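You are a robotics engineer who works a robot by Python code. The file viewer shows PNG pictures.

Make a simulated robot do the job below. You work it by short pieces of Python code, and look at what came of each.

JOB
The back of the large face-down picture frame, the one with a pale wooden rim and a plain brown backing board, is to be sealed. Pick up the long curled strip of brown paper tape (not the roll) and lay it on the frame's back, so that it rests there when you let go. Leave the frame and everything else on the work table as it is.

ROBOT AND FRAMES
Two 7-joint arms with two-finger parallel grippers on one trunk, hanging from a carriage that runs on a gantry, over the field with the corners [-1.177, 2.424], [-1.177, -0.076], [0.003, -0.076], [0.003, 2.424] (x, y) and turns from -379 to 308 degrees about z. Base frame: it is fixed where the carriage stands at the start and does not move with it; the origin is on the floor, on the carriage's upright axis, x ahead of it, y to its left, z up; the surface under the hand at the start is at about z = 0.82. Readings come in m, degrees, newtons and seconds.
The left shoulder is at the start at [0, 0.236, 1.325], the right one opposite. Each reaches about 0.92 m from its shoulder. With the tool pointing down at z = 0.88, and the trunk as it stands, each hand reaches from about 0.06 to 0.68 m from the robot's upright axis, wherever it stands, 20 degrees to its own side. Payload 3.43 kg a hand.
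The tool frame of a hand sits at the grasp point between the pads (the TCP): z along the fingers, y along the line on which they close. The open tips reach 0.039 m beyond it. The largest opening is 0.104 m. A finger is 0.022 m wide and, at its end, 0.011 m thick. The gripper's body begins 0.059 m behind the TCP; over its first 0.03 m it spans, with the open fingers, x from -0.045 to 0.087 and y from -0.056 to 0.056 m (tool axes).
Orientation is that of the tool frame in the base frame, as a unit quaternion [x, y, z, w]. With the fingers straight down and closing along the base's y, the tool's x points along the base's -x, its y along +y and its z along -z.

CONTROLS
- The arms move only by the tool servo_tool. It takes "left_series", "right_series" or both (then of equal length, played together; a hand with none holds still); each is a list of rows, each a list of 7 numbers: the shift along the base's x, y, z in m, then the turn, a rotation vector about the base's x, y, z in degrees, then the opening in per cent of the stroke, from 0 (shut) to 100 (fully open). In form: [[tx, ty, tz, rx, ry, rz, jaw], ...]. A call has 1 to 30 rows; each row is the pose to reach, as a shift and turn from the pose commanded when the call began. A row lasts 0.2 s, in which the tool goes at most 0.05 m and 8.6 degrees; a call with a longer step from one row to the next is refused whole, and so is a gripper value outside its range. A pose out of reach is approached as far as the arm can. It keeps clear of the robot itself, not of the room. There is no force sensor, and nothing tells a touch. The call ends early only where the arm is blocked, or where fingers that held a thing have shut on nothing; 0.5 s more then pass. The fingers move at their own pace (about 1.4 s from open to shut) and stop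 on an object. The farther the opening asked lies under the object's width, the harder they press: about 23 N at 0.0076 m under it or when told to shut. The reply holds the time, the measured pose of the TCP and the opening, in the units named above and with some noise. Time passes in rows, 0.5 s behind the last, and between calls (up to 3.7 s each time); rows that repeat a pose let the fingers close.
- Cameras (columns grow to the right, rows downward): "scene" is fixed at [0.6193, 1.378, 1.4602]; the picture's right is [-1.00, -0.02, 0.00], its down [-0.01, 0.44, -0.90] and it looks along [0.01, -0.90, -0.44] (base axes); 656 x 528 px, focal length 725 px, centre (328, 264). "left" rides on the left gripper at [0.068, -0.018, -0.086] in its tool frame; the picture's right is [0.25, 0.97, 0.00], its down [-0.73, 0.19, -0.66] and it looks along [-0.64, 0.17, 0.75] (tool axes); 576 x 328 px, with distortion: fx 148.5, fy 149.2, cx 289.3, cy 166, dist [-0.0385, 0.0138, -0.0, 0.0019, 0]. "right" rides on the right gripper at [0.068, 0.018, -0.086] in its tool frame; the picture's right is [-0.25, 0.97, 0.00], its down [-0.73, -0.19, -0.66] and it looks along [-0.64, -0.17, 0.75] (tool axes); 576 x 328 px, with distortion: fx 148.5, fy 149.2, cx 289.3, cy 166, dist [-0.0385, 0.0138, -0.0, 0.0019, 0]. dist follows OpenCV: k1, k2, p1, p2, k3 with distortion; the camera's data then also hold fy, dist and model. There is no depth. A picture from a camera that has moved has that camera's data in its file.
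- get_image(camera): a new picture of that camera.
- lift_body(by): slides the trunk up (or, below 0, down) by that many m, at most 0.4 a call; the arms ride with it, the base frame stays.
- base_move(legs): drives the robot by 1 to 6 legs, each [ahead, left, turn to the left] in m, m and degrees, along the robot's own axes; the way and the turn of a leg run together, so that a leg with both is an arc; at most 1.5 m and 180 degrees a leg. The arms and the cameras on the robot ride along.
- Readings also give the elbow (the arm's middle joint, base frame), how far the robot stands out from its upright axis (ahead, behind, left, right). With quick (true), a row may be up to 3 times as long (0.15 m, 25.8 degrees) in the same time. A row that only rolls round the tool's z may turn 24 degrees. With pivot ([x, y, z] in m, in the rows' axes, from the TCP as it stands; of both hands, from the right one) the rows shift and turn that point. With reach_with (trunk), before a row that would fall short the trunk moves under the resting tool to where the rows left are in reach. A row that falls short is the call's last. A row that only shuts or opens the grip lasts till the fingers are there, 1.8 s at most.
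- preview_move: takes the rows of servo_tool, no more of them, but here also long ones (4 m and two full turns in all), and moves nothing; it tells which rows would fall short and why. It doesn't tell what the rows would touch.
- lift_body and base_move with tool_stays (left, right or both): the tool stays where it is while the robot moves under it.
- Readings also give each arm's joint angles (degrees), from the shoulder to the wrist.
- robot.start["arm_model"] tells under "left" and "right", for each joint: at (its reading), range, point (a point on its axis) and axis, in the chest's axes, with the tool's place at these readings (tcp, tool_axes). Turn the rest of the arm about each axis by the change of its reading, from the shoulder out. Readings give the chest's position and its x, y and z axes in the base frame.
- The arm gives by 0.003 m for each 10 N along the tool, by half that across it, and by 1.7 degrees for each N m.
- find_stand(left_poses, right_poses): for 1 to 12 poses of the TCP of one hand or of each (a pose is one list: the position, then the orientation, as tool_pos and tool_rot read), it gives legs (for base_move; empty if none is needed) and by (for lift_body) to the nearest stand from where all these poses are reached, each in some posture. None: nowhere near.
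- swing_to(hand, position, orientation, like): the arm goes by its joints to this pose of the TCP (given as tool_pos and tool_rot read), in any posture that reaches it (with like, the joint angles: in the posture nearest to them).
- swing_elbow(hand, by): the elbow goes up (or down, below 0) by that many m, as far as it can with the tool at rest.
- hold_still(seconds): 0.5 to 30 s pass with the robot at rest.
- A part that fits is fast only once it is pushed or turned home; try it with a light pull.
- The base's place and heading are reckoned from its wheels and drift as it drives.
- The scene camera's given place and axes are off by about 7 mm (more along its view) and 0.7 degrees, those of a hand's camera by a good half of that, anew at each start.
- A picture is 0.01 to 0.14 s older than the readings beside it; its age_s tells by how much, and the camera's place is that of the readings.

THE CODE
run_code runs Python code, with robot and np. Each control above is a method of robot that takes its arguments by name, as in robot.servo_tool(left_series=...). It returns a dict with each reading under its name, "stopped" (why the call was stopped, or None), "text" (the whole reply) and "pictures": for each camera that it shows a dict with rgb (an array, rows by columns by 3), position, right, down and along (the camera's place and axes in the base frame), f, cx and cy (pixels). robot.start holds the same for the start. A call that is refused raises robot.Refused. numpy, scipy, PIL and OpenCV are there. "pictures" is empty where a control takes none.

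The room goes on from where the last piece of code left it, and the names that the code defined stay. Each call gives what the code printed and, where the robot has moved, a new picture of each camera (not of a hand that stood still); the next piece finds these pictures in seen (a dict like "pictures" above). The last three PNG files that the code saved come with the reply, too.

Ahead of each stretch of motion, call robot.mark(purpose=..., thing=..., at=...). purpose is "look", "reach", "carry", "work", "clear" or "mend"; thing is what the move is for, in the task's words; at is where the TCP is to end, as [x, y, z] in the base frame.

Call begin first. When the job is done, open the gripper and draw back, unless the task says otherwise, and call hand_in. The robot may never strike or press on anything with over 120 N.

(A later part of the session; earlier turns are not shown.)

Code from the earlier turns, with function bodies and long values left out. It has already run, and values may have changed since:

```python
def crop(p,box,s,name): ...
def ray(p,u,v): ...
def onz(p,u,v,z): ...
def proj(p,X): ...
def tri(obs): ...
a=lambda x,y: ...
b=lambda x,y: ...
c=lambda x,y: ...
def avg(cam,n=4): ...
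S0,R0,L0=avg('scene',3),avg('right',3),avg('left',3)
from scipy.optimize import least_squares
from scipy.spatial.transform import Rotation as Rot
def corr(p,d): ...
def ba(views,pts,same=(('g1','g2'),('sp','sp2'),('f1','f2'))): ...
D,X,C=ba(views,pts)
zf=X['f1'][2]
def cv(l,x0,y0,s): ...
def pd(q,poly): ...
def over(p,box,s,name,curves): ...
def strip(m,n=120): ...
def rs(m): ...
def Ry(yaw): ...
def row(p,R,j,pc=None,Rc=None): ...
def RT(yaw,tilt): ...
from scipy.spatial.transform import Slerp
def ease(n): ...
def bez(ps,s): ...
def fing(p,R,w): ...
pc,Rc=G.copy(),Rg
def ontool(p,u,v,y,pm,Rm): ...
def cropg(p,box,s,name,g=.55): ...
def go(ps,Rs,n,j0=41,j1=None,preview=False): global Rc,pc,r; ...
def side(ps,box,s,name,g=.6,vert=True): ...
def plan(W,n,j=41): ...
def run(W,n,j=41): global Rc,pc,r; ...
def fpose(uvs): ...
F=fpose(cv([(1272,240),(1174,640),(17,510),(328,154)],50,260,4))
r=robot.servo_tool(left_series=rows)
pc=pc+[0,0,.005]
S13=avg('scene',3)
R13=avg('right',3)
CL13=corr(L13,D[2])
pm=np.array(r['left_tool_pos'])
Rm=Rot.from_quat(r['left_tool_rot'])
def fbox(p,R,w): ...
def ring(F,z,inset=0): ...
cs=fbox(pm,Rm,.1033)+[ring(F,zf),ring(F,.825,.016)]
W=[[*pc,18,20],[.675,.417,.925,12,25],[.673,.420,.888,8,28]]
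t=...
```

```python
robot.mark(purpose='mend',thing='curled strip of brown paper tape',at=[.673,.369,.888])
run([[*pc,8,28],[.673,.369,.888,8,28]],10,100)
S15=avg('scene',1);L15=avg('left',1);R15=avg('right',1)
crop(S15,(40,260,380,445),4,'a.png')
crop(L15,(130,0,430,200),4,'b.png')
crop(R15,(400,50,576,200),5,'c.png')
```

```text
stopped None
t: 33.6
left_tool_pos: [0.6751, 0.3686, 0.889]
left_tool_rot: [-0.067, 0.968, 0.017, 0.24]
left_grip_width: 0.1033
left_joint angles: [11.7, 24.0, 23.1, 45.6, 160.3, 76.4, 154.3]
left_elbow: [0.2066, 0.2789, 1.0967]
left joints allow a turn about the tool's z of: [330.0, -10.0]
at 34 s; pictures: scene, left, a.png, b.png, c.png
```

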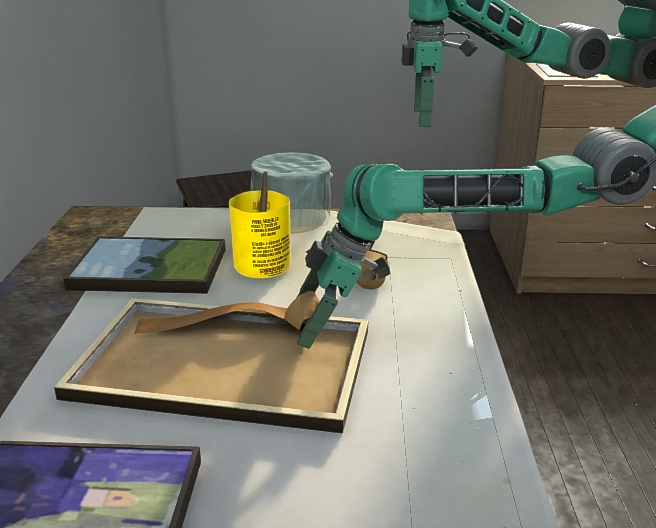

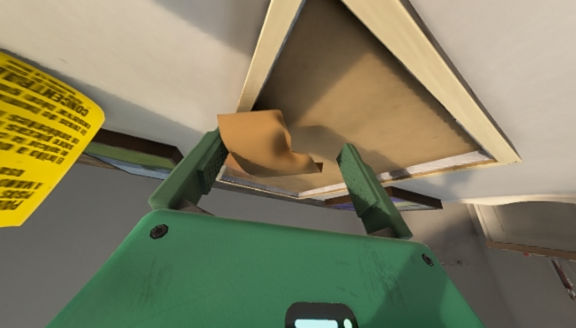

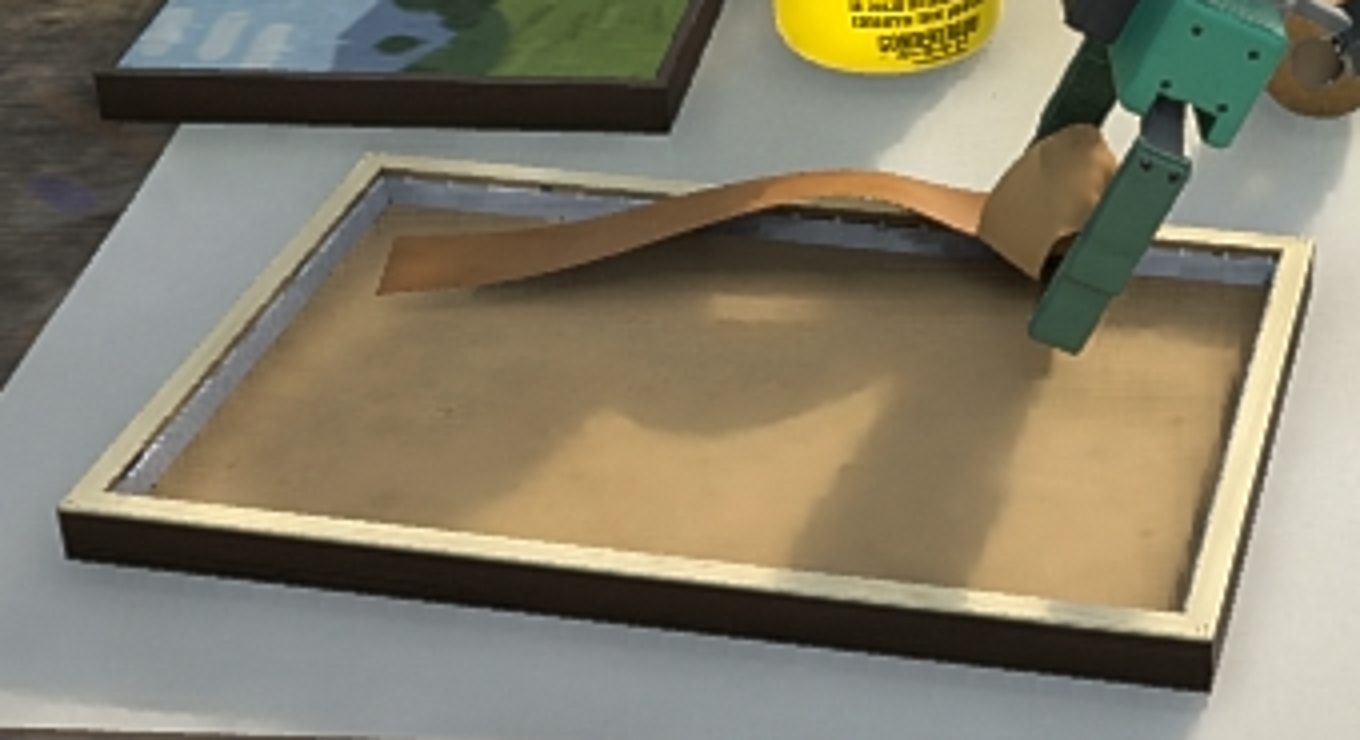

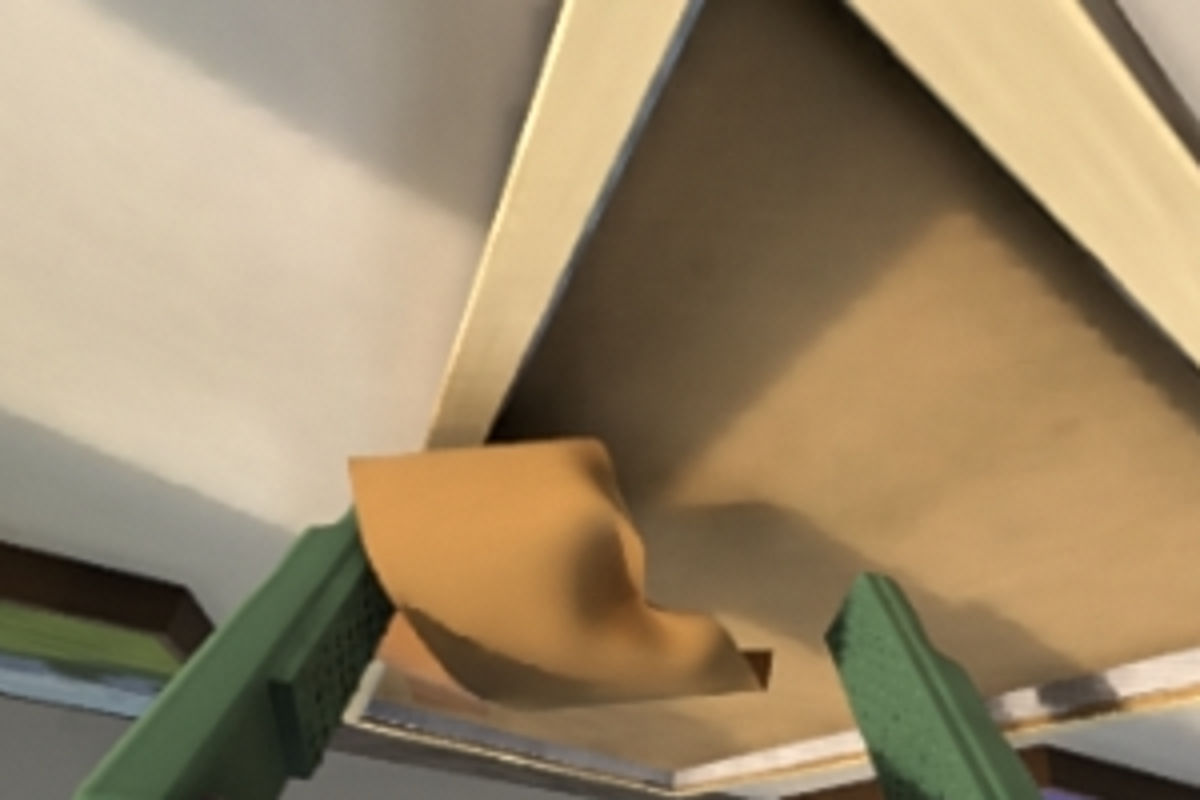

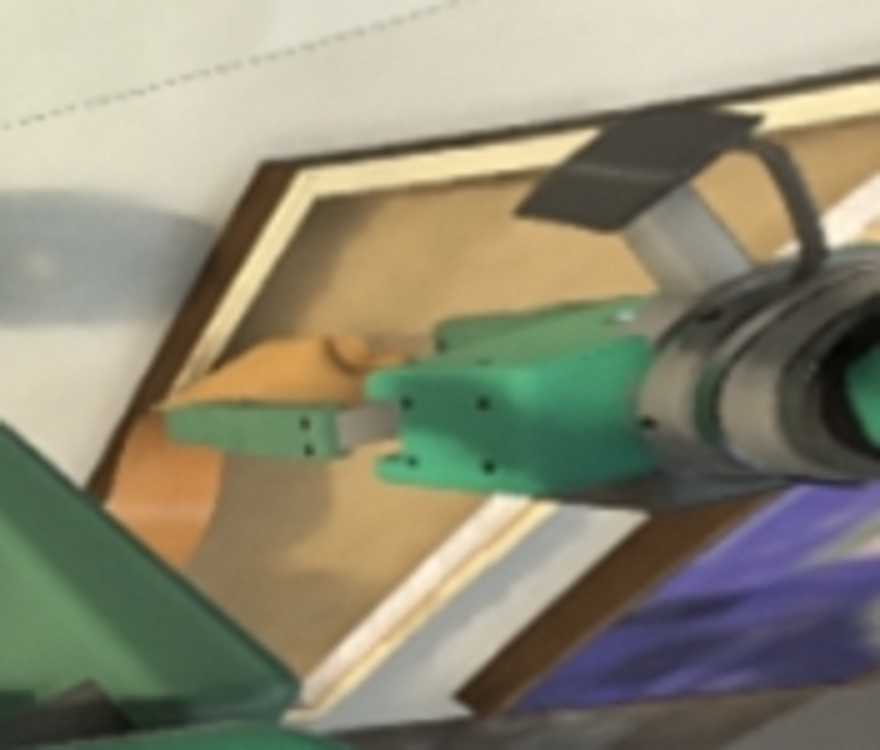

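```python
AM=robot.start['arm_model']
def fk(h,q,base=(0,0,0,1.3245)):
    m=AM[h]; R=Rot.identity(); t=np.zeros(3); pts=[]
    for i in range(7):
        p=np.array(m['point'][i]); pts.append(R.apply(p)+t)
        ax=np.array(m['axis'][i]); Ri=Rot.from_rotvec(ax/np.linalg.norm(ax)*np.radians(q[i]-m['at'][i]))
        t=t+R.apply(p-Ri.apply(p)); R=R*Ri
    pts.append(R.apply(m['tcp'])+t)
    Rb=Rot.from_euler('z',base[2],degrees=True)
    return Rb.apply(pts)+[base[0],base[1],base[3]],Rb*R*Rot.from_matrix(np.array(m['tool_axes']).T)
def ik(h,p,R,q0,base):
    lo,hi=np.array(AM[h]['range']).T; q0=np.clip(q0,lo+.01,hi-.01)
    def f(q):
        P_,R_=fk(h,q,base); return np.r_[(P_[-1]-p)*1000,(R_*R.inv()).as_rotvec(degrees=True)*2,(q-q0)*.02]
    s=least_squares(f,q0,bounds=(lo,hi),max_nfev=25); return s.x,np.linalg.norm(s.fun[:6])
def track(h,keys,q,n=4):
    for (p0_,R0_,b0),(p1_,R1_,b1) in zip(keys[:-1],keys[1:]):
        sl=Slerp([0,1],Rot.concatenate([R0_,R1_]));em=0
        for s in np.arange(1,n+1)/n:
            bb=(1-s)*np.array(b0)+s*np.array(b1)
            q,e=ik(h,(1-s)*np.array(p0_)+s*np.array(p1_),sl(s),q,bb);em=max(em,e)
        P_,_=fk(h,q,b1);print(h,np.round(q),'err',round(em,1),'elbow',P_[3].round(2),'wrist',P_[5].round(2))
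    return q
def RR(phi,sig,pitch,sg=-1):
    phi,sig,pitch=np.radians([phi,sig,pitch])
    t=np.array([np.cos(phi)*np.cos(sig),np.sin(phi)*np.cos(sig),-np.sin(sig)]); n=np.array([-np.sin(phi),np.cos(phi),0]); up=np.cross(t,n)
    z=n*np.cos(pitch)-up*np.sin(pitch); x=sg*t
    return Rot.from_matrix(np.stack([x,np.cross(z,x),z],1))
ql=np.array(r['left_joint angles']);qr=np.array(r['right_joint angles'])
print(fk('left',ql)[0][-1])
b0=(0,0,0,1.3245);b1=(0,.36,28,1.3245)
RL=RT(-25,55); Ft=np.array([.68,.485,.96]); TL=Ft-RL.apply([.011,-.057,.039]);print(TL)
track('left',[(pc,Rc,b0),(TL,RL,b0),(TL,RL,b1),(TL+[-.04,.02,.05],RL,b1)],ql)
prc=np.array(r['right_tool_pos']);Rrc=Rot.from_quat(r['right_tool_rot'])
for sg in (-1,1):
    Rp=RR(-25,38,20,sg); Pp=np.array([.725,.463,.918])
    track('right',[(prc,Rrc,b0),([.53,.10,1.05],Rp,b0),([.53,.10,1.05],Rp,b1),(Pp-.09*Rp.apply([0,0,1]),Rp,b1),(Pp,Rp,b1),([.735,.45,.87],RR(-25,5,60,sg),b1)],qr)
```

```text
[0.6752 0.3695 0.8851]
[0.6809 0.5475 0.9914]
left [ 27.  53. -13.  64. 164.  90. 109.] err 65.3 elbow [0.23 0.36 1.13] wrist [0.57 0.53 1.18]
left [-30.  50. -13.  62. 164.  59. 150.] err 58.3 elbow [0.14 0.56 1.11] wrist [0.52 0.55 1.14]
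left [-27.  45. -13.  80. 164.  77. 139.] err 38.0 elbow [0.12 0.57 1.09] wrist [0.48 0.58 1.19]
right [-18.  52. -13.  71. 164. 151. 172.] err 102.9 elbow [ 0.25 -0.16  1.12] wrist [ 0.6  -0.05  1.22]
right [ 57.  22. -26. 126. 164. 164. 163.] err 82.2 elbow [0.19 0.11 1.01] wrist [ 0.48 -0.05  1.18]
right [ 19.  52. -13.  60. 164. 136. 172.] err 107.0 elbow [0.36 0.19 1.12] wrist [0.74 0.25 1.14]
right [ 10.  56. -13.  52. 164. 122. 172.] err 133.9 elbow [0.37 0.23 1.14] wrist [0.73 0.35 1.14]
right [  8.  55. -13.  48. 164.  99. 172.] err 114.5 elbow [0.36 0.24 1.13] wrist [0.71 0.38 1.09]
right [-28.  28. -13. 109. 164. 102.  64.] err 78.3 elbow [ 0.14 -0.16  1.04] wrist [ 0.43 -0.01  1.22]
right [ 58. -23.  95.  22. 164. 164. -42.] err 76.7 elbow [0.2  0.1  1.16] wrist [ 0.53 -0.09  1.16]
right [ 14.  37. -13.  84. 164. 113.  35.] err 98.7 elbow [0.3  0.2  1.06] wrist [0.66 0.29 1.15]
right [  0.  27. -13.  87. 164.  62.  86.] err 100.9 elbow [0.24 0.22 1.03] wrist [0.58 0.4  1.07]
right [  5.  49. -13.  55. 164.  88.  24.] err 85.2 elbow [0.34 0.25 1.11] wrist [0.69 0.39 1.08]
at 34 s; pictures: none, as the robot has not moved
```

```python
print('brush top',tri([(C['S'],266,172),(C['L'],353/3,685/3)]))
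for b1 in [(0,.36,28,1.3245),(0,.42,28,1.3245)]:
    print(b1)
    RL=RT(0,24); Ft=np.array([.69,.45,.965]); TL=Ft-RL.apply([.011,-.057,.039]);print(TL)
    track('left',[(pc,Rc,b0),(TL,RL,b0),(TL,RL,(0,b1[1],0,b1[3])),(TL,RL,b1),(TL+[-.04,.02,.06],RT(0,35),b1),([.52,.62,1.1],RT(10,20),b1)],ql,3)
    for sg in (-1,1):
        Rp=RR(-20,38,25,sg); Pp=np.array([.732,.435,.93]); Pw=np.array([.58,.15,1.08])
        best=min([ik('right',Pw,Rp,np.array([-20,10,40,60,a,-80,c_]),b0) for a in (-80,0,80) for c_ in (-90,90)],key=lambda t:t[1]+np.abs(t[0][4:]).max()*.01)
        print(sg,best)
        track('right',[(Pw,Rp,b0),(Pw,Rp,(0,b1[1],0,b1[3])),(Pw,Rp,b1),(Pp-.09*Rp.apply([0,0,1]),Rp,b1),(Pp,Rp,b1),([.735,.44,.87],RR(-20,5,60,sg),b1)],best[0],3)
```

```text
brush top (array([0.7846, 0.025 , 0.993 ]), [np.float64(0.0014130733024391071), np.float64(0.0014130733024390514)])
(0, 0.36, 28, 1.3245)
[0.6842 0.507  1.0051]
left [ 24.  45.  22.  32. 163.  92. 128.] err 0.0 elbow [0.25 0.35 1.18] wrist [0.6  0.51 1.2 ]
left [ -8.  27.  31.  48. 146. 100. 157.] err 0.0 elbow [0.23 0.56 1.13] wrist [0.6  0.51 1.2 ]
left [-33.  79. -13.  19. 159.  68. 167.] err 8.1 elbow [0.21 0.54 1.26] wrist [0.58 0.51 1.2 ]
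left [-32.  48.   3.  60. 151.  91. 157.] err 0.0 elbow [0.16 0.55 1.14] wrist [0.52 0.53 1.24]
left [-24.  32.  18.  76. 128. 134. 135.] err 0.0 elbow [0.12 0.58 1.11] wrist [0.45 0.61 1.3 ]
-1 (array([-18.0318,  23.4818,  31.6747,  46.1291,  91.2755, -87.6163,
        85.0567]), np.float64(0.011108802749741456))
right [  17.   21.   37.   42.  122. -134.   96.] err 0.0 elbow [0.21 0.06 1.12] wrist [ 0.57 -0.05  1.15]
right [  52.   -6.   54.   59.  138. -151.  113.] err 0.0 elbow [0.23 0.1  1.08] wrist [ 0.57 -0.05  1.15]
right [  28.   31.   19.   33.  103. -102.   67.] err 0.0 elbow [0.34 0.15 1.11] wrist [0.71 0.15 1.03]
right [ 20.  42.   9.  25.  99. -89.  57.] err 0.0 elbow [0.37 0.19 1.13] wrist [0.72 0.23 1.  ]
right [ 11.  42.  11.  30.  52. -83.  55.] err 0.0 elbow [0.36 0.23 1.14] wrist [0.71 0.33 1.06]
1 (array([-18.0346,  23.4646,  31.6859,  46.1429,  91.2729, -87.6172,
       -94.9345]), np.float64(0.011097149501791737))
right [  17.   21.   37.   42.  122. -134.  -84.] err 0.0 elbow [0.21 0.06 1.12] wrist [ 0.57 -0.05  1.15]
right [  52.   -6.   54.   59.  138. -151.  -67.] err 0.0 elbow [0.23 0.1  1.08] wrist [ 0.57 -0.05  1.15]
right [  28.   31.   20.   33.  103. -102. -113.] err 0.0 elbow [0.34 0.15 1.11] wrist [0.71 0.15 1.03]
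right [  20.   42.    9.   25.   99.  -89. -123.] err 0.0 elbow [0.37 0.19 1.13] wrist [0.72 0.23 1.  ]
right [  11.   42.   11.   30.   52.  -83. -125.] err 0.0 elbow [0.36 0.23 1.14] wrist [0.71 0.33 1.06]
(0, 0.42, 28, 1.3245)
[0.6842 0.507  1.0051]
left [ 24.  45.  22.  32. 163.  92. 128.] err 0.0 elbow [0.25 0.35 1.18] wrist [0.6  0.51 1.2 ]
left [-14.  31.  29.  45. 144.  99. 163.] err 0.0 elbow [0.24 0.6  1.14] wrist [0.6  0.51 1.2 ]
left [-38.  79. -13.  20. 158.  67. 172.] err 12.4 elbow [0.21 0.57 1.26] wrist [0.57 0.51 1.19]
left [-37.  49.   2.  58. 148.  90. 162.] err 0.0 elbow [0.16 0.59 1.15] wrist [0.52 0.53 1.24]
left [-30.  31.  18.  76. 125. 135. 140.] err 0.0 elbow [0.12 0.62 1.11] wrist [0.45 0.61 1.3 ]
-1 (array([-18.0318,  23.4818,  31.6747,  46.1291,  91.2755, -87.6163,
        85.0567]), np.float64(0.011108802749741456))
right [  23.   27.   35.   35.  128. -142.   97.] err 0.0 elbow [0.22 0.09 1.14] wrist [ 0.57 -0.05  1.15]
right [  58.   -4.   64.   41.  148. -164.  118.] err 0.0 elbow [0.24 0.14 1.12] wrist [ 0.57 -0.05  1.15]
right [  34.   31.   23.   27.  105. -108.   67.] err 0.0 elbow [0.35 0.19 1.12] wrist [0.71 0.15 1.03]
right [ 26.  38.  14.  23. 101. -96.  58.] err 0.0 elbow [0.36 0.22 1.13] wrist [0.72 0.23 1.  ]
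right [ 17.  34.  18.  33.  55. -89.  54.] err 0.0 elbow [0.35 0.26 1.12] wrist [0.71 0.33 1.06]
1 (array([-18.0346,  23.4646,  31.6859,  46.1429,  91.2729, -87.6172,
       -94.9345]), np.float64(0.011097149501791737))
right [  23.   27.   35.   35.  128. -142.  -83.] err 0.0 elbow [0.22 0.09 1.14] wrist [ 0.57 -0.05  1.15]
right [  58.   -4.   64.   41.  148. -164.  -62.] err 0.0 elbow [0.24 0.14 1.12] wrist [ 0.57 -0.05  1.15]
right [  34.   31.   23.   27.  105. -108. -113.] err 0.0 elbow [0.35 0.19 1.12] wrist [0.71 0.15 1.03]
right [  26.   38.   14.   23.  101.  -96. -122.] err 0.0 elbow [0.36 0.22 1.13] wrist [0.72 0.23 1.  ]
right [  17.   34.   18.   33.   55.  -89. -126.] err 0.0 elbow [0.35 0.26 1.12] wrist [0.71 0.33 1.06]
at 34 s; pictures: none, as the robot has not moved
```

```python
b1=(0,.35,24,1.3245)
RL=RT(2,22); Ft=np.array([.665,.485,.97]); TL=Ft-RL.apply([.011,-.057,.039]);print(TL)
track('left',[(pc,Rc,b0),(TL,RL,b0),(TL,RL,(0,b1[1],0,b1[3])),(TL,RL,b1)],ql,2)
W=[[*pc,8,28],[.672,.40,.925,7,26],[*TL,2,22]]
robot.mark(purpose='mend',thing='curled strip of brown paper tape',at=[float(v) for v in TL])
if run(W,13,100):
    S16=avg('scene',1);L16=avg('left',1);R16=avg('right',1)
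    crop(S16,(40,220,380,445),4,'a.png')
    crop(L16,(130,0,430,200),4,'b.png')
    crop(R16,(400,50,576,200),5,'c.png')
```

```text
[0.6586 0.5418 1.0103]
left [ 28.  44.  24.  32. 160.  96. 125.] err 0.0 elbow [0.24 0.36 1.18] wrist [0.58 0.54 1.21]
left [ -5.  21.  36.  53. 144. 107. 152.] err 0.0 elbow [0.21 0.57 1.12] wrist [0.58 0.54 1.21]
left [-26.  55.  13.  29. 152.  88. 158.] err 0.0 elbow [0.2  0.55 1.21] wrist [0.58 0.54 1.21]
stopped None
t: 36.9
left_tool_pos: [0.66, 0.5421, 1.0115]
left_tool_rot: [-0.02, 0.981, 0.004, 0.193]
left_grip_width: 0.1033
left_joint angles: [27.5, 43.9, 22.9, 32.9, 160.7, 95.2, 126.0]
left_elbow: [0.2444, 0.3623, 1.1829]
left joints allow a turn about the tool's z of: [300.0, -40.0]
at 37 s; pictures: scene, left, a.png, b.png, c.png
```

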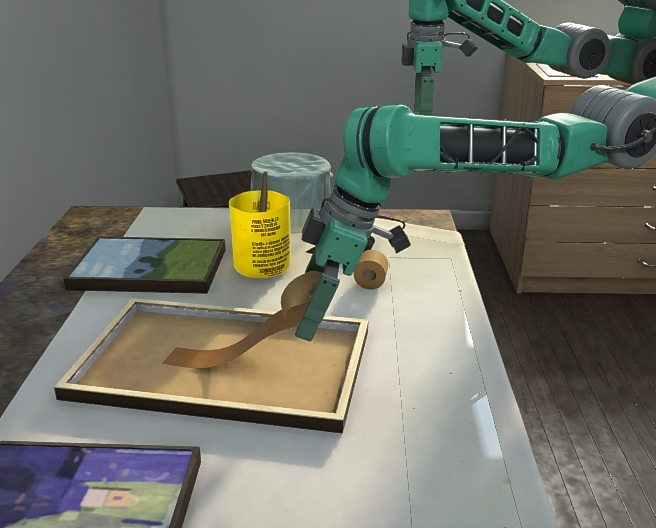

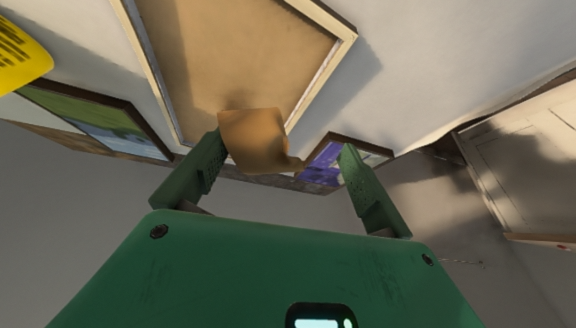

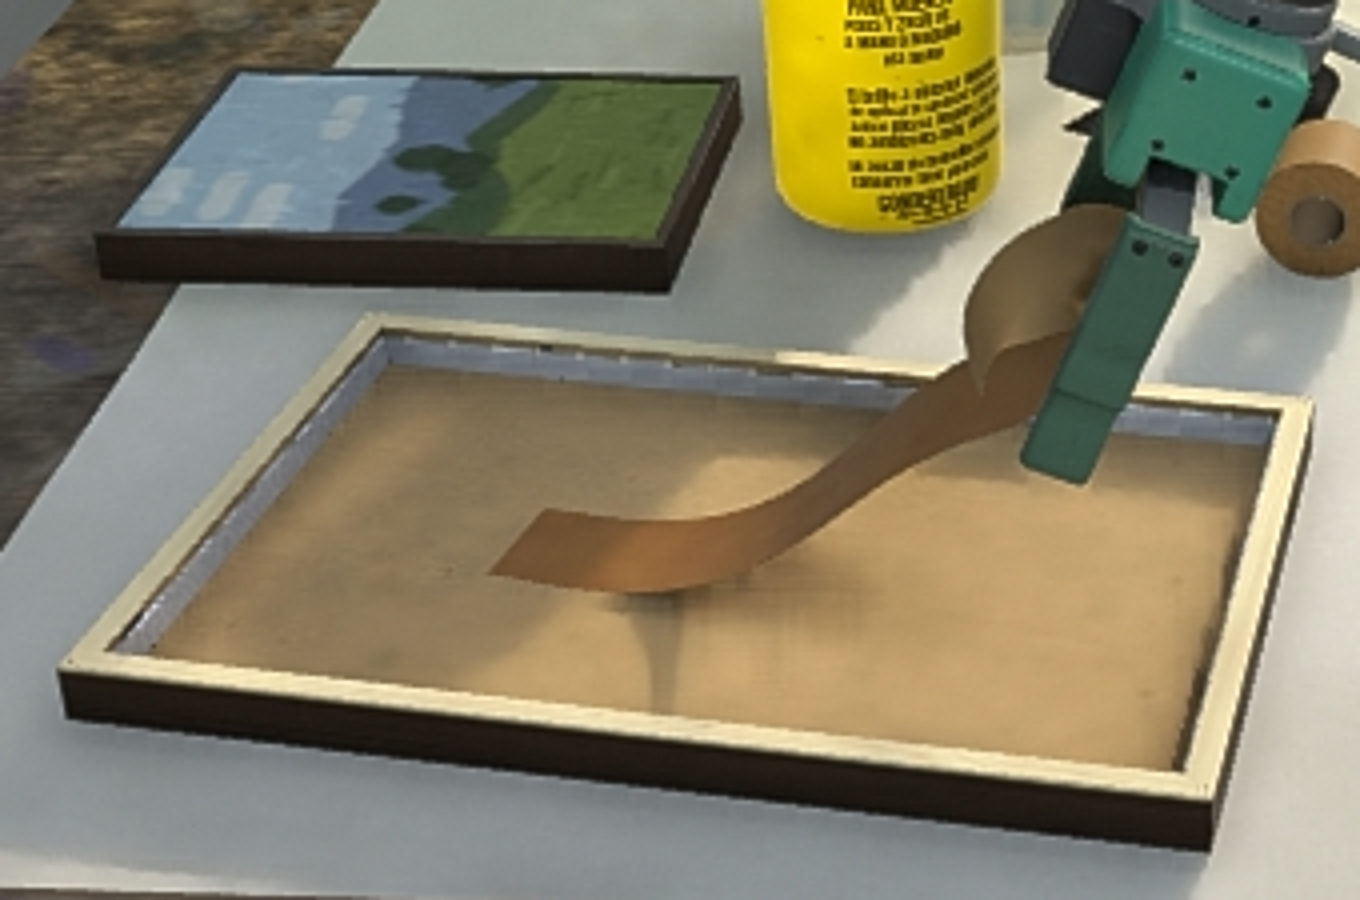

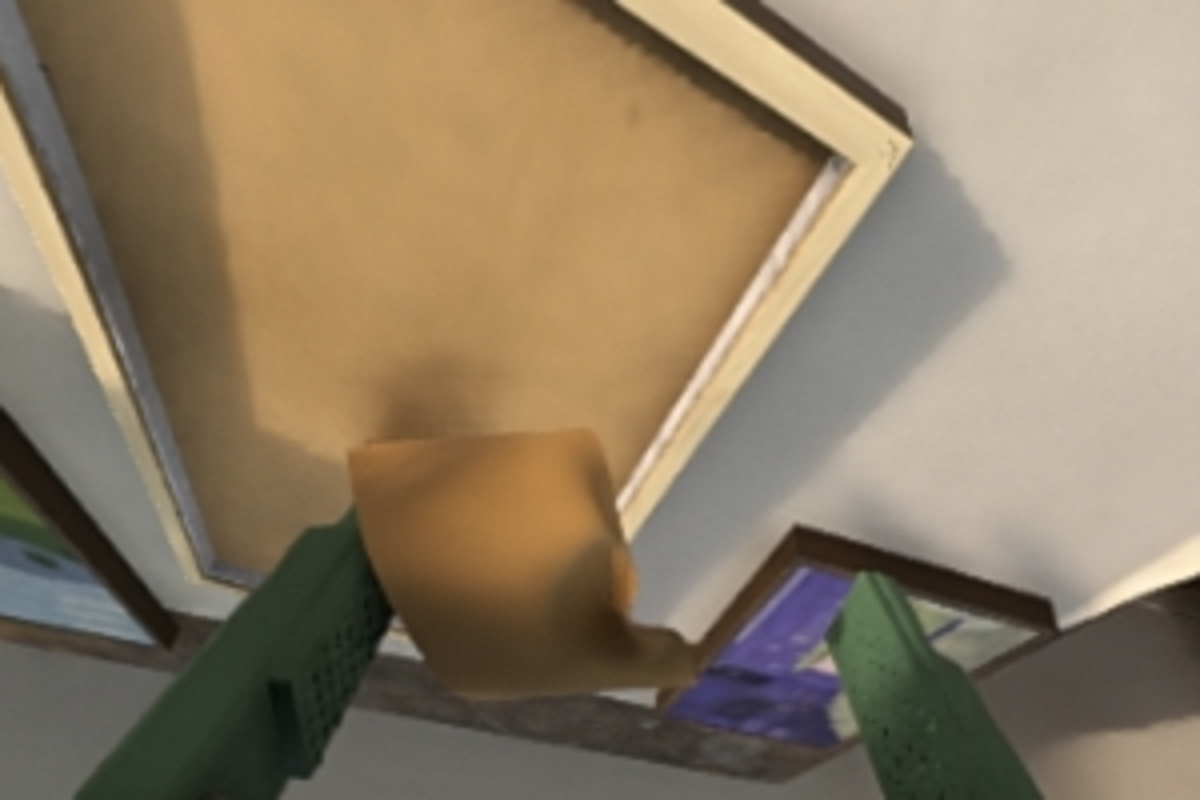

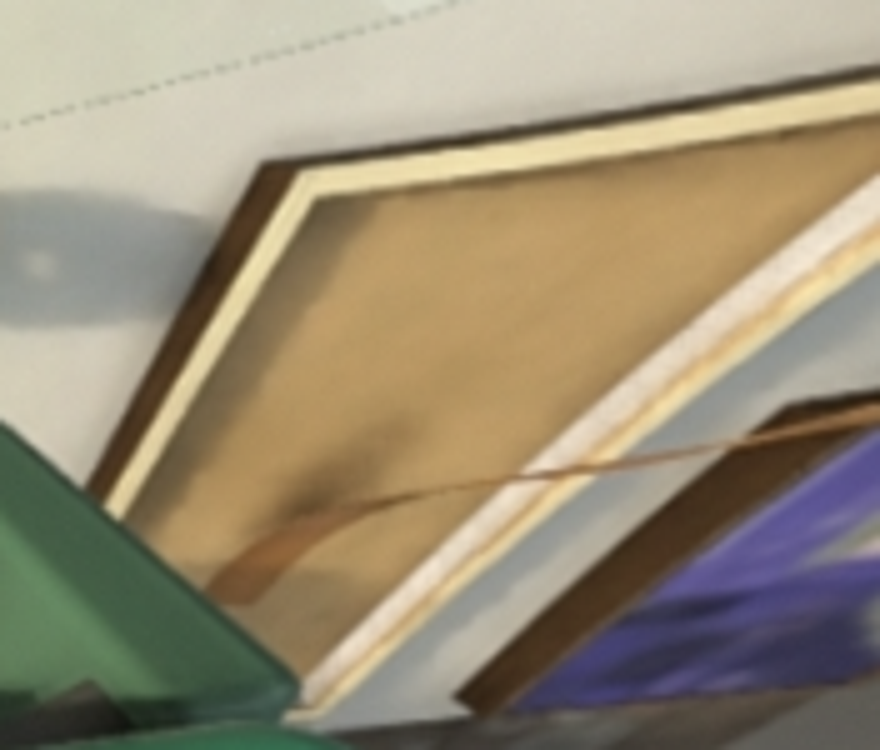

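```python
def dens(q,n=400):
    q=np.array(q,float); return np.stack([np.interp(np.linspace(0,len(q)-1,n),range(len(q)),q[:,i]) for i in (0,1)],1)
def curve(c1,pts1,c2,pts2):
    out=[]
    for uv in pts1:
        T=[tri([(c1,*uv),(c2,*q)]) for q in dens(pts2)]
        i=int(np.argmin([t[1][0] for t in T])); out.append(T[i][0]); print(i,T[i][0],round(T[i][1][0],4))
    return np.array(out)
print('A');EA=curve(C['S'],cv([(965,365),(915,392),(870,435),(820,475),(780,498),(720,517)],40,220,4),C['R'],cv([(1000,385),(880,412),(700,450),(520,478),(400,497),(310,512),(260,545),(210,585)],400,50,5))
print('B');EB=curve(C['S'],cv([(1030,420),(970,438),(920,462),(870,497),(820,530),(760,566)],40,220,4),C['R'],cv([(1100,365),(880,418),(700,452),(520,478),(400,501),(340,528),(290,568),(255,600)],400,50,5))
print('tail',onz(C['S'],40+548/4,220+508/4,.826),onz(C['S'],40+490/4,220+575/4,.826))
```

```text
A
114 [0.7165 0.4627 0.9299] 0.0
159 [0.7369 0.4493 0.9102] 0.0
178 [0.7538 0.454  0.894 ] 0.0
212 [0.7739 0.4518 0.8747] 0.0
251 [0.7915 0.4418 0.8577] 0.0
306 [0.8177 0.4294 0.8405] 0.0001
B
0 [0.69   0.5189 0.9419] 0.0017
40 [0.7098 0.5163 0.9316] 0.0
80 [0.7283 0.5115 0.9185] 0.0
112 [0.7467 0.5109 0.9033] 0.0
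149 [0.7665 0.5029 0.8837] 0.0
192 [0.7913 0.4919 0.8603] 0.0
tail [0.8925 0.4028 0.826 ] [0.9045 0.4507 0.826 ]
at 37 s; pictures: none, as the robot has not moved
```

```python
def RS(phi,sig,pitch,skew):
    return RR(phi,sig,pitch,1)*Rot.from_euler('y',skew,degrees=True)
Rp=RS(-12,41,15,8); print(Rp.as_matrix())
Pp=np.array([.721,.477,.923]); Pw=np.array([.57,.19,1.06]); b1=(0,.38,26,1.3245)
qw,e=ik('right',Pw,Rp,np.array([-18,20,32,46,91,-88,-95]),b0); print(qw,e)
track('right',[(Pw,Rp,b0),(Pw,Rp,(0,b1[1],0,b1[3])),(Pw,Rp,b1),(Pp-.08*Rp.apply([0,0,1]),Rp,b1),(Pp,Rp,b1),([.745,.45,.87],RS(-12,0,60,8),b1)],qw,2)
ql=np.array(r['left_joint angles'])
track('left',[(TL,RL,b0),(TL,RL,(0,b1[1],0,b1[3])),(TL,RL,b1)],ql,2)
```

```text
[[ 0.7262 -0.6737  0.1371]
 [-0.2918 -0.1214  0.9487]
 [-0.6225 -0.729  -0.2847]]
[-22.3725  20.5628  30.9027  47.1702  87.865  -75.3759 -99.7215] 0.004251284908376722
right [  16.   13.   38.   49.  119. -125.  -88.] err 0.0 elbow [0.18 0.09 1.09] wrist [ 0.54 -0.01  1.12]
right [  49.  -11.   48.   67.  129. -137.  -77.] err 0.0 elbow [0.2  0.13 1.06] wrist [ 0.54 -0.01  1.12]
right [  23.   25.   20.   38.  102.  -92. -116.] err 0.0 elbow [0.31 0.18 1.09] wrist [0.68 0.2  1.01]
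right [  16.   37.   11.   28.  101.  -81. -126.] err 0.0 elbow [0.34 0.21 1.11] wrist [0.69 0.27 0.98]
right [   9.   37.   13.   35.   45.  -76. -134.] err 0.0 elbow [0.34 0.24 1.12] wrist [0.69 0.35 1.05]
left [ -8.  22.  34.  53. 142. 107. 155.] err 0.0 elbow [0.21 0.59 1.12] wrist [0.58 0.54 1.21]
left [-30.  61.   7.  26. 153.  86. 162.] err 0.0 elbow [0.2  0.57 1.22] wrist [0.58 0.54 1.21]
at 37 s; pictures: none, as the robot has not moved
```

```python
fl=lambda v:[float(x) for x in v]
robot.mark(purpose='mend',thing='curled strip of brown paper tape',at=fl(Pp))
r=robot.swing_to(hand='right',position=fl(Pw),orientation=fl(Rp.as_quat()),like=fl(qw)); print(r['stopped']);print(r['text'])
```

```text
None
t: 43.2
left_tool_pos: [0.6597, 0.5418, 1.012]
left_tool_rot: [-0.018, 0.981, 0.004, 0.191]
left_grip_width: 0.1033
left_joint angles: [27.5, 42.9, 30.0, 25.7, 161.1, 94.1, 126.1]
left_elbow: [0.2433, 0.362, 1.1899]
right_tool_pos: [0.57, 0.1892, 1.059]
right_tool_rot: [0.73, -0.332, -0.164, -0.574]
right_grip_width: 0.1042
right_joint angles: [-22.4, 35.5, -4.8, 72.9, 86.3, -77.7, -93.9]
right_elbow: [0.1913, -0.1578, 1.0698]
trunk travel left (down, up): [-0.338, 0.302]
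robot x, y, heading: [-0.0003, -0.0028, 0.2]
stands out: [0.687, 0.1, 0.607, 0.328]
chest position: [-0.0007, -0.0003, 1.3203]
chest axes: [[1.0, 0.0, -0.0001], [0.0, 1.0, 0.0], [0.0001, 0.0, 1.0]]
at 43 s; pictures: scene, right
```

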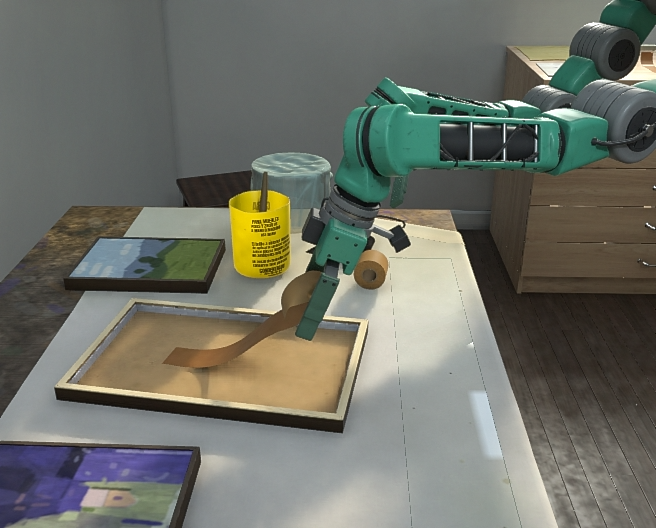

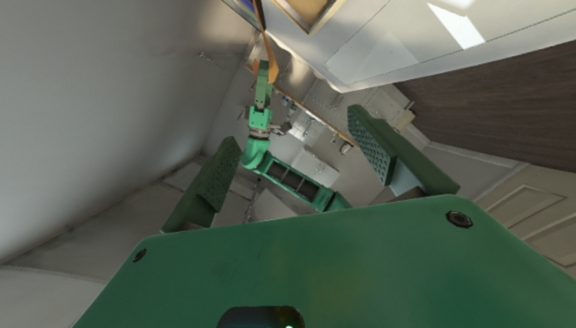

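```python
robot.mark(purpose='mend',thing='curled strip of brown paper tape',at=fl(Pp))
r=robot.base_move(legs=[[0,.38,0],[0,0,26]],tool_stays='both'); print(r['stopped']);print(r['text'])
```

```text
None
t: 55.1
left_tool_pos: [0.6616, 0.5368, 1.0115]
left_tool_rot: [-0.013, 0.981, 0.004, 0.191]
left_grip_width: 0.1033
left_joint angles: [-30.5, 62.8, 10.8, 18.0, 153.6, 82.7, 163.2]
left_elbow: [0.2039, 0.567, 1.2375]
right_tool_pos: [0.5681, 0.187, 1.0594]
right_tool_rot: [0.728, -0.333, -0.165, -0.576]
right_grip_width: 0.1042
right_joint angles: [48.6, 10.1, 6.1, 95.5, 133.2, -139.9, -67.7]
right_elbow: [0.203, 0.1241, 1.0153]
trunk travel left (down, up): [-0.333, 0.307]
robot x, y, heading: [-0.0014, 0.3815, 25.5]
stands out: [0.713, 0.1, 0.333, 0.645]
chest position: [-0.001, 0.3803, 1.3201]
chest axes: [[0.901, 0.4338, 0.0001], [-0.4338, 0.901, 0.0], [-0.0001, -0.0001, 1.0]]
at 55 s; pictures: scene, right, left
```

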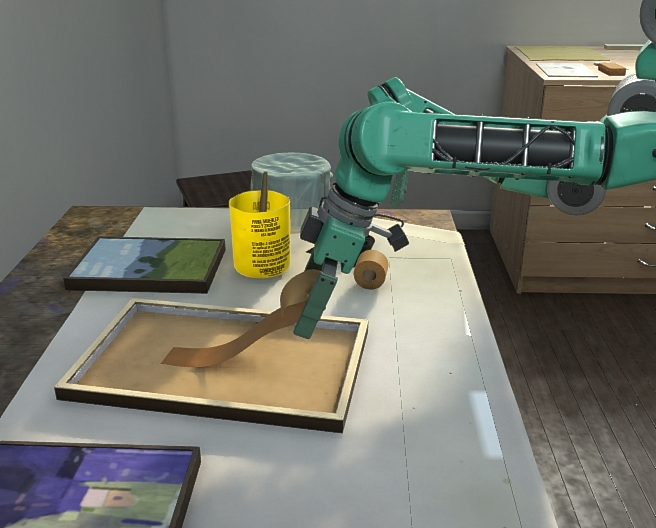

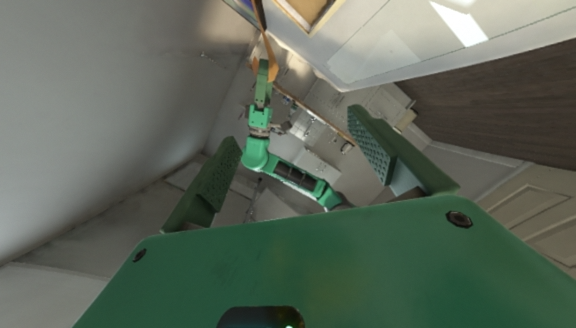

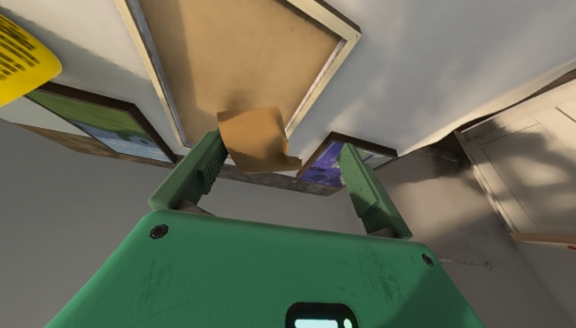

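```python
pc=np.array(r['left_tool_pos']);Rc=Rot.from_quat(r['left_tool_rot'])
prc=np.array(r['right_tool_pos']);Rrc=Rot.from_quat(r['right_tool_rot'])
Pp=np.array([.722,.470,.924]); Rpre=RS(-12,41,15,14); Ppre=Pp-.075*Rpre.apply([0,0,1]); print(Ppre,Ppre-.2145*Rpre.apply([0,0,1]))
def rrows(ps,R,n,j0,j1):
    sl=Slerp([0,1],Rot.concatenate([Rrc,R]))
    return [row(bez([prc]+ps,s),sl(s),j0+(j1-j0)*s,prc,Rrc) for s in ease(n)]
rows=rrows([[.61,.33,1.05],Ppre-.02*Rpre.apply([0,0,1])],Rpre,14,100,50) if False else rrows([[.63,.35,1.04],Ppre],Rpre,14,100,50)
t=robot.preview_move(right_series=rows+[row(Pp,Rp,50,prc,Rrc)])['text'];print(t)
if 'every row' in t:
    robot.mark(purpose='mend',thing='curled strip of brown paper tape',at=fl(Pp))
    r=robot.servo_tool(right_series=rows); print(r['stopped']);print(r['text']); prc,Rrc=Ppre.copy(),Rpre
    S17=avg('scene',1);L17=avg('left',1);R17=avg('right',1)
    crop(S17,(130,170,400,400),4,'a.png')
    crop(L17,(0,0,400,220),3,'b.png')
    crop(R17,(150,0,450,220),4,'c.png')
```

```text
[0.7061 0.4015 0.9501] [0.6605 0.2057 1.0248]
every row is in reach
None
t: 58.7
left_tool_pos: [0.6616, 0.5369, 1.0114]
left_tool_rot: [-0.014, 0.981, 0.004, 0.191]
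left_grip_width: 0.1033
left_joint angles: [-30.5, 62.9, 10.7, 18.0, 153.6, 82.7, 163.2]
left_elbow: [0.2059, 0.5681, 1.2363]
right_tool_pos: [0.7075, 0.402, 0.9518]
right_tool_rot: [0.739, -0.359, -0.128, -0.556]
right_grip_width: 0.0518
right_joint angles: [21.8, 29.5, -3.5, 66.1, 94.6, -89.4, -106.7]
right_elbow: [0.2848, 0.1776, 1.0518]
right joints allow a turn about the tool's z of: [280.0, -60.0]
trunk travel left (down, up): [-0.333, 0.307]
robot x, y, heading: [-0.0014, 0.3815, 25.5]
stands out: [0.713, 0.097, 0.333, 0.502]
chest position: [-0.0011, 0.3803, 1.3201]
chest axes: [[0.901, 0.4338, 0.0], [-0.4338, 0.901, 0.0], [0.0, -0.0001, 1.0]]
at 59 s; pictures: scene, right, a.png, b.png, c.png
```

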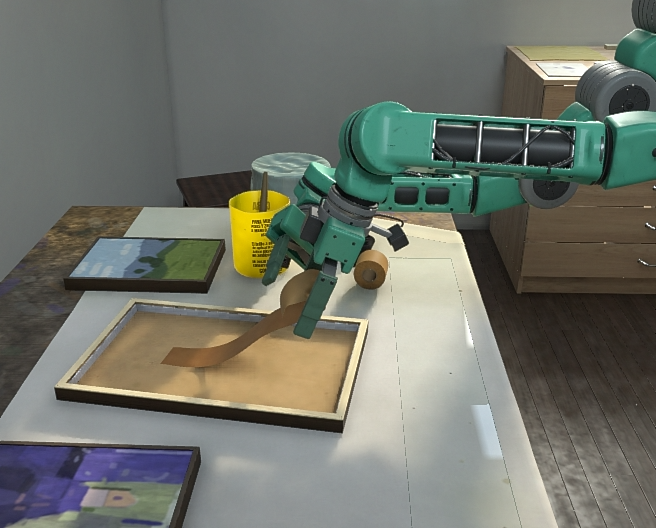

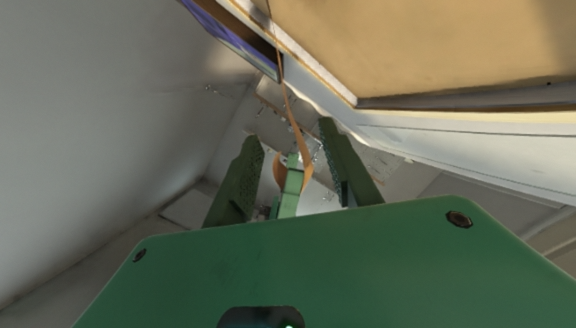

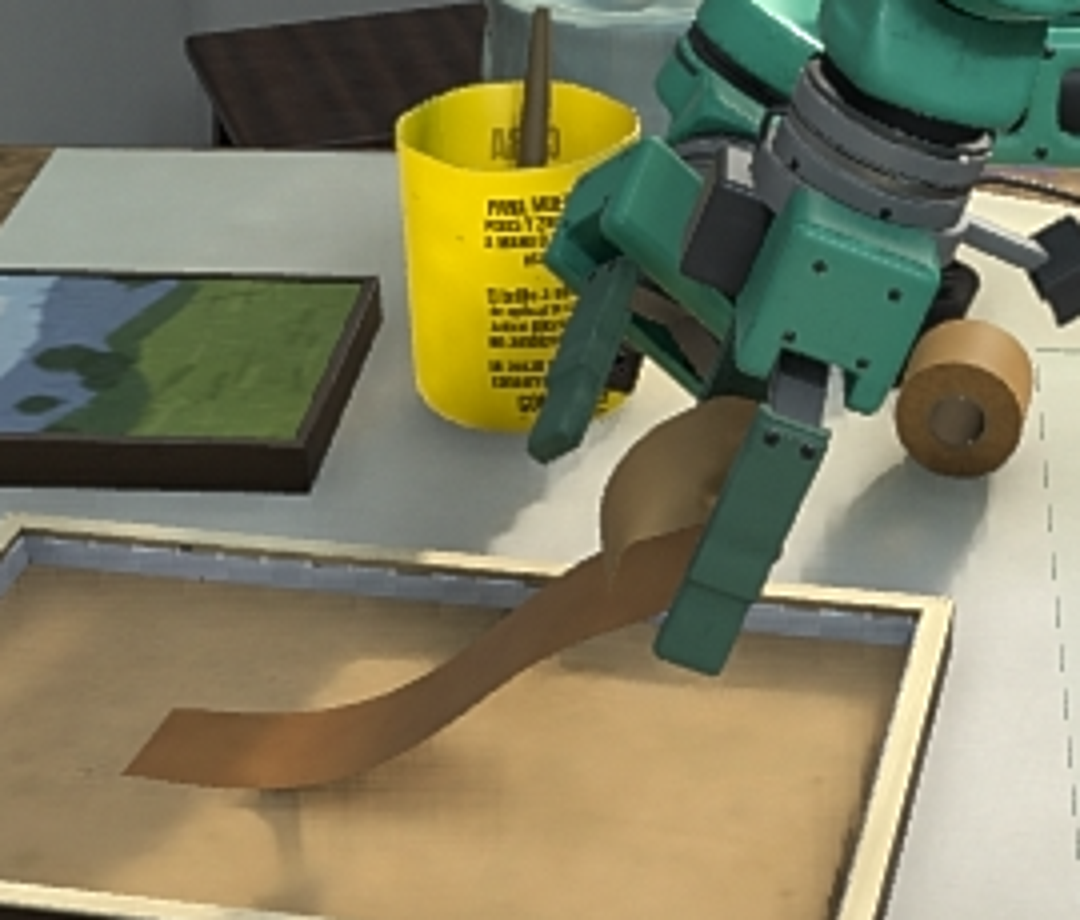

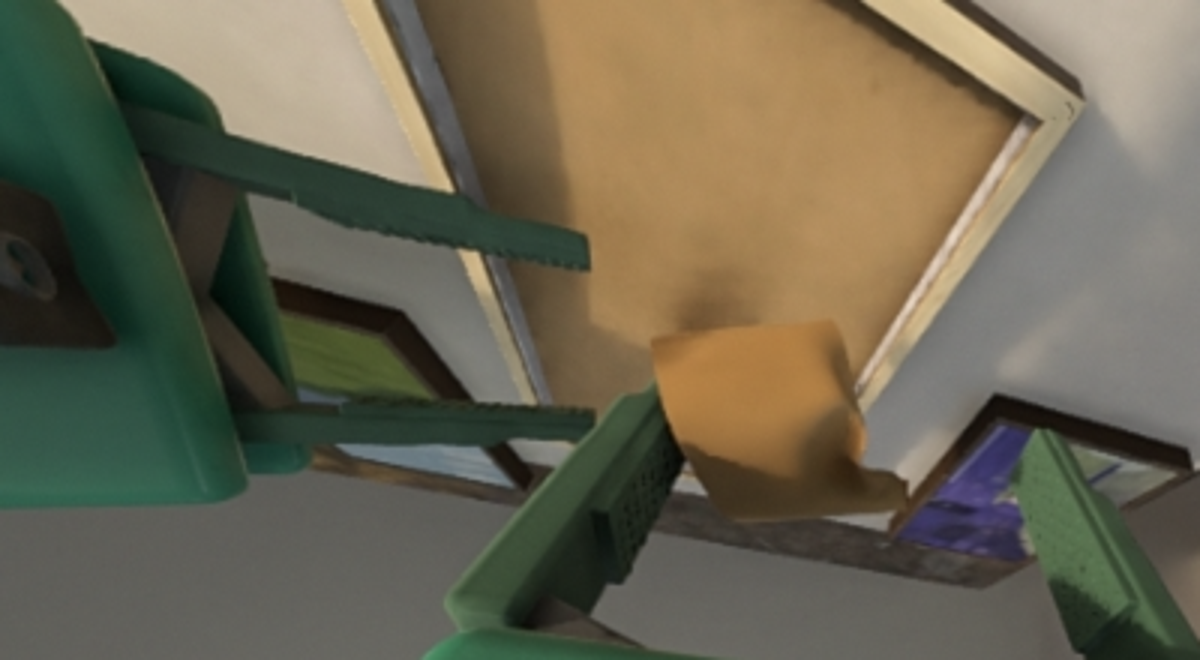

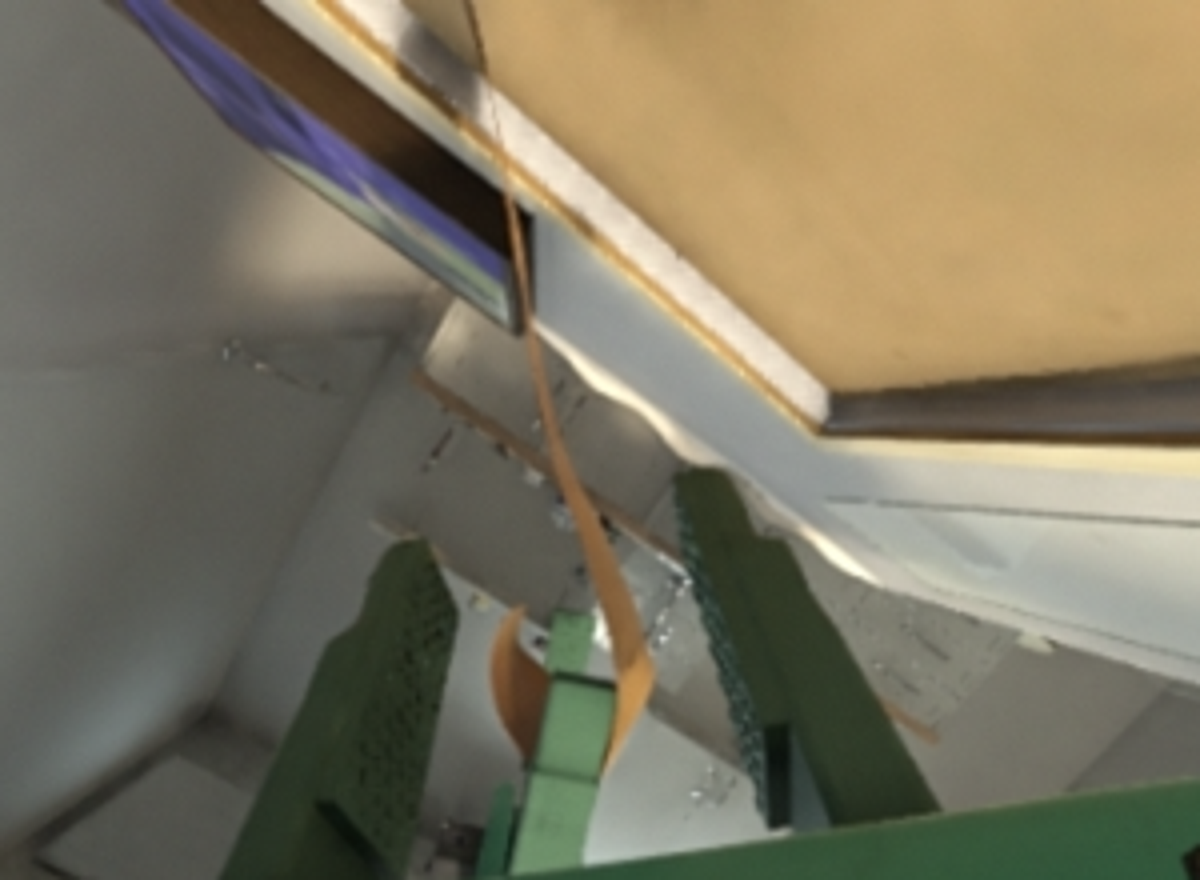

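```python
S17=avg('scene',2);L17=avg('left',3);R17=avg('right',3)
CR17=corr(R17,D[1]);CL17=corr(L17,D[2])
prm=np.array(r['right_tool_pos']);Rrm=Rot.from_quat(r['right_tool_rot'])
cropg(R17,(262,135,332,210),14,'a.png',.8)
cropg(L17,(80,45,230,160),8,'b.png',.6)
print('A');EA=curve(C['S'],cv([(600,553),(560,575),(520,606),(480,642),(440,675)],130,170,4),CR17,cv([(468,0),(497,130),(516,260),(542,410),(575,540),(600,620),(617,672)],150,0,4))
print('B');EB=curve(C['S'],cv([(665,612),(610,632),(565,650),(520,678),(480,707)],130,170,4),CR17,cv([(468,0),(499,130),(525,260),(558,420),(600,520),(630,590),(654,665)],150,0,4))
print(Rp.inv().apply(EA-Pp));print(Rp.inv().apply(EB-Pp))
over(CR17,(150,0,450,220),4,'c.png',fbox(prm,Rrm,.0518)+[fbox(pc,Rc,.1033)[0],ring(F,zf)[8:32]])
```

```text
A
234 [0.7195 0.4503 0.9278] 0.0
186 [0.7357 0.4417 0.913 ] 0.0
130 [0.7521 0.4362 0.8961] 0.0
56 [0.7685 0.4339 0.8784] 0.0
0 [0.7834 0.4378 0.8654] 0.0007
B
288 [0.6916 0.5042 0.9352] 0.0001
239 [0.7117 0.4983 0.9231] 0.0
200 [0.7284 0.4946 0.913 ] 0.0001
163 [0.7461 0.4875 0.8964] 0.0
125 [0.7618 0.4839 0.8814] 0.0
[[ 0.0016  0.0013 -0.0201]
 [ 0.0251  0.0022 -0.0219]
 [ 0.0491  0.0042 -0.0199]
 [ 0.0727  0.0063 -0.0149]
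 [ 0.0904  0.0053 -0.0054]]
[[-0.0391  0.0082  0.0251]
 [-0.0152  0.0041  0.0257]
 [ 0.0043  0.0008  0.0273]
 [ 0.0296  0.0018  0.0278]
 [ 0.0514  0.0025  0.0308]]
at 59 s; pictures: a.png, b.png, c.png
```

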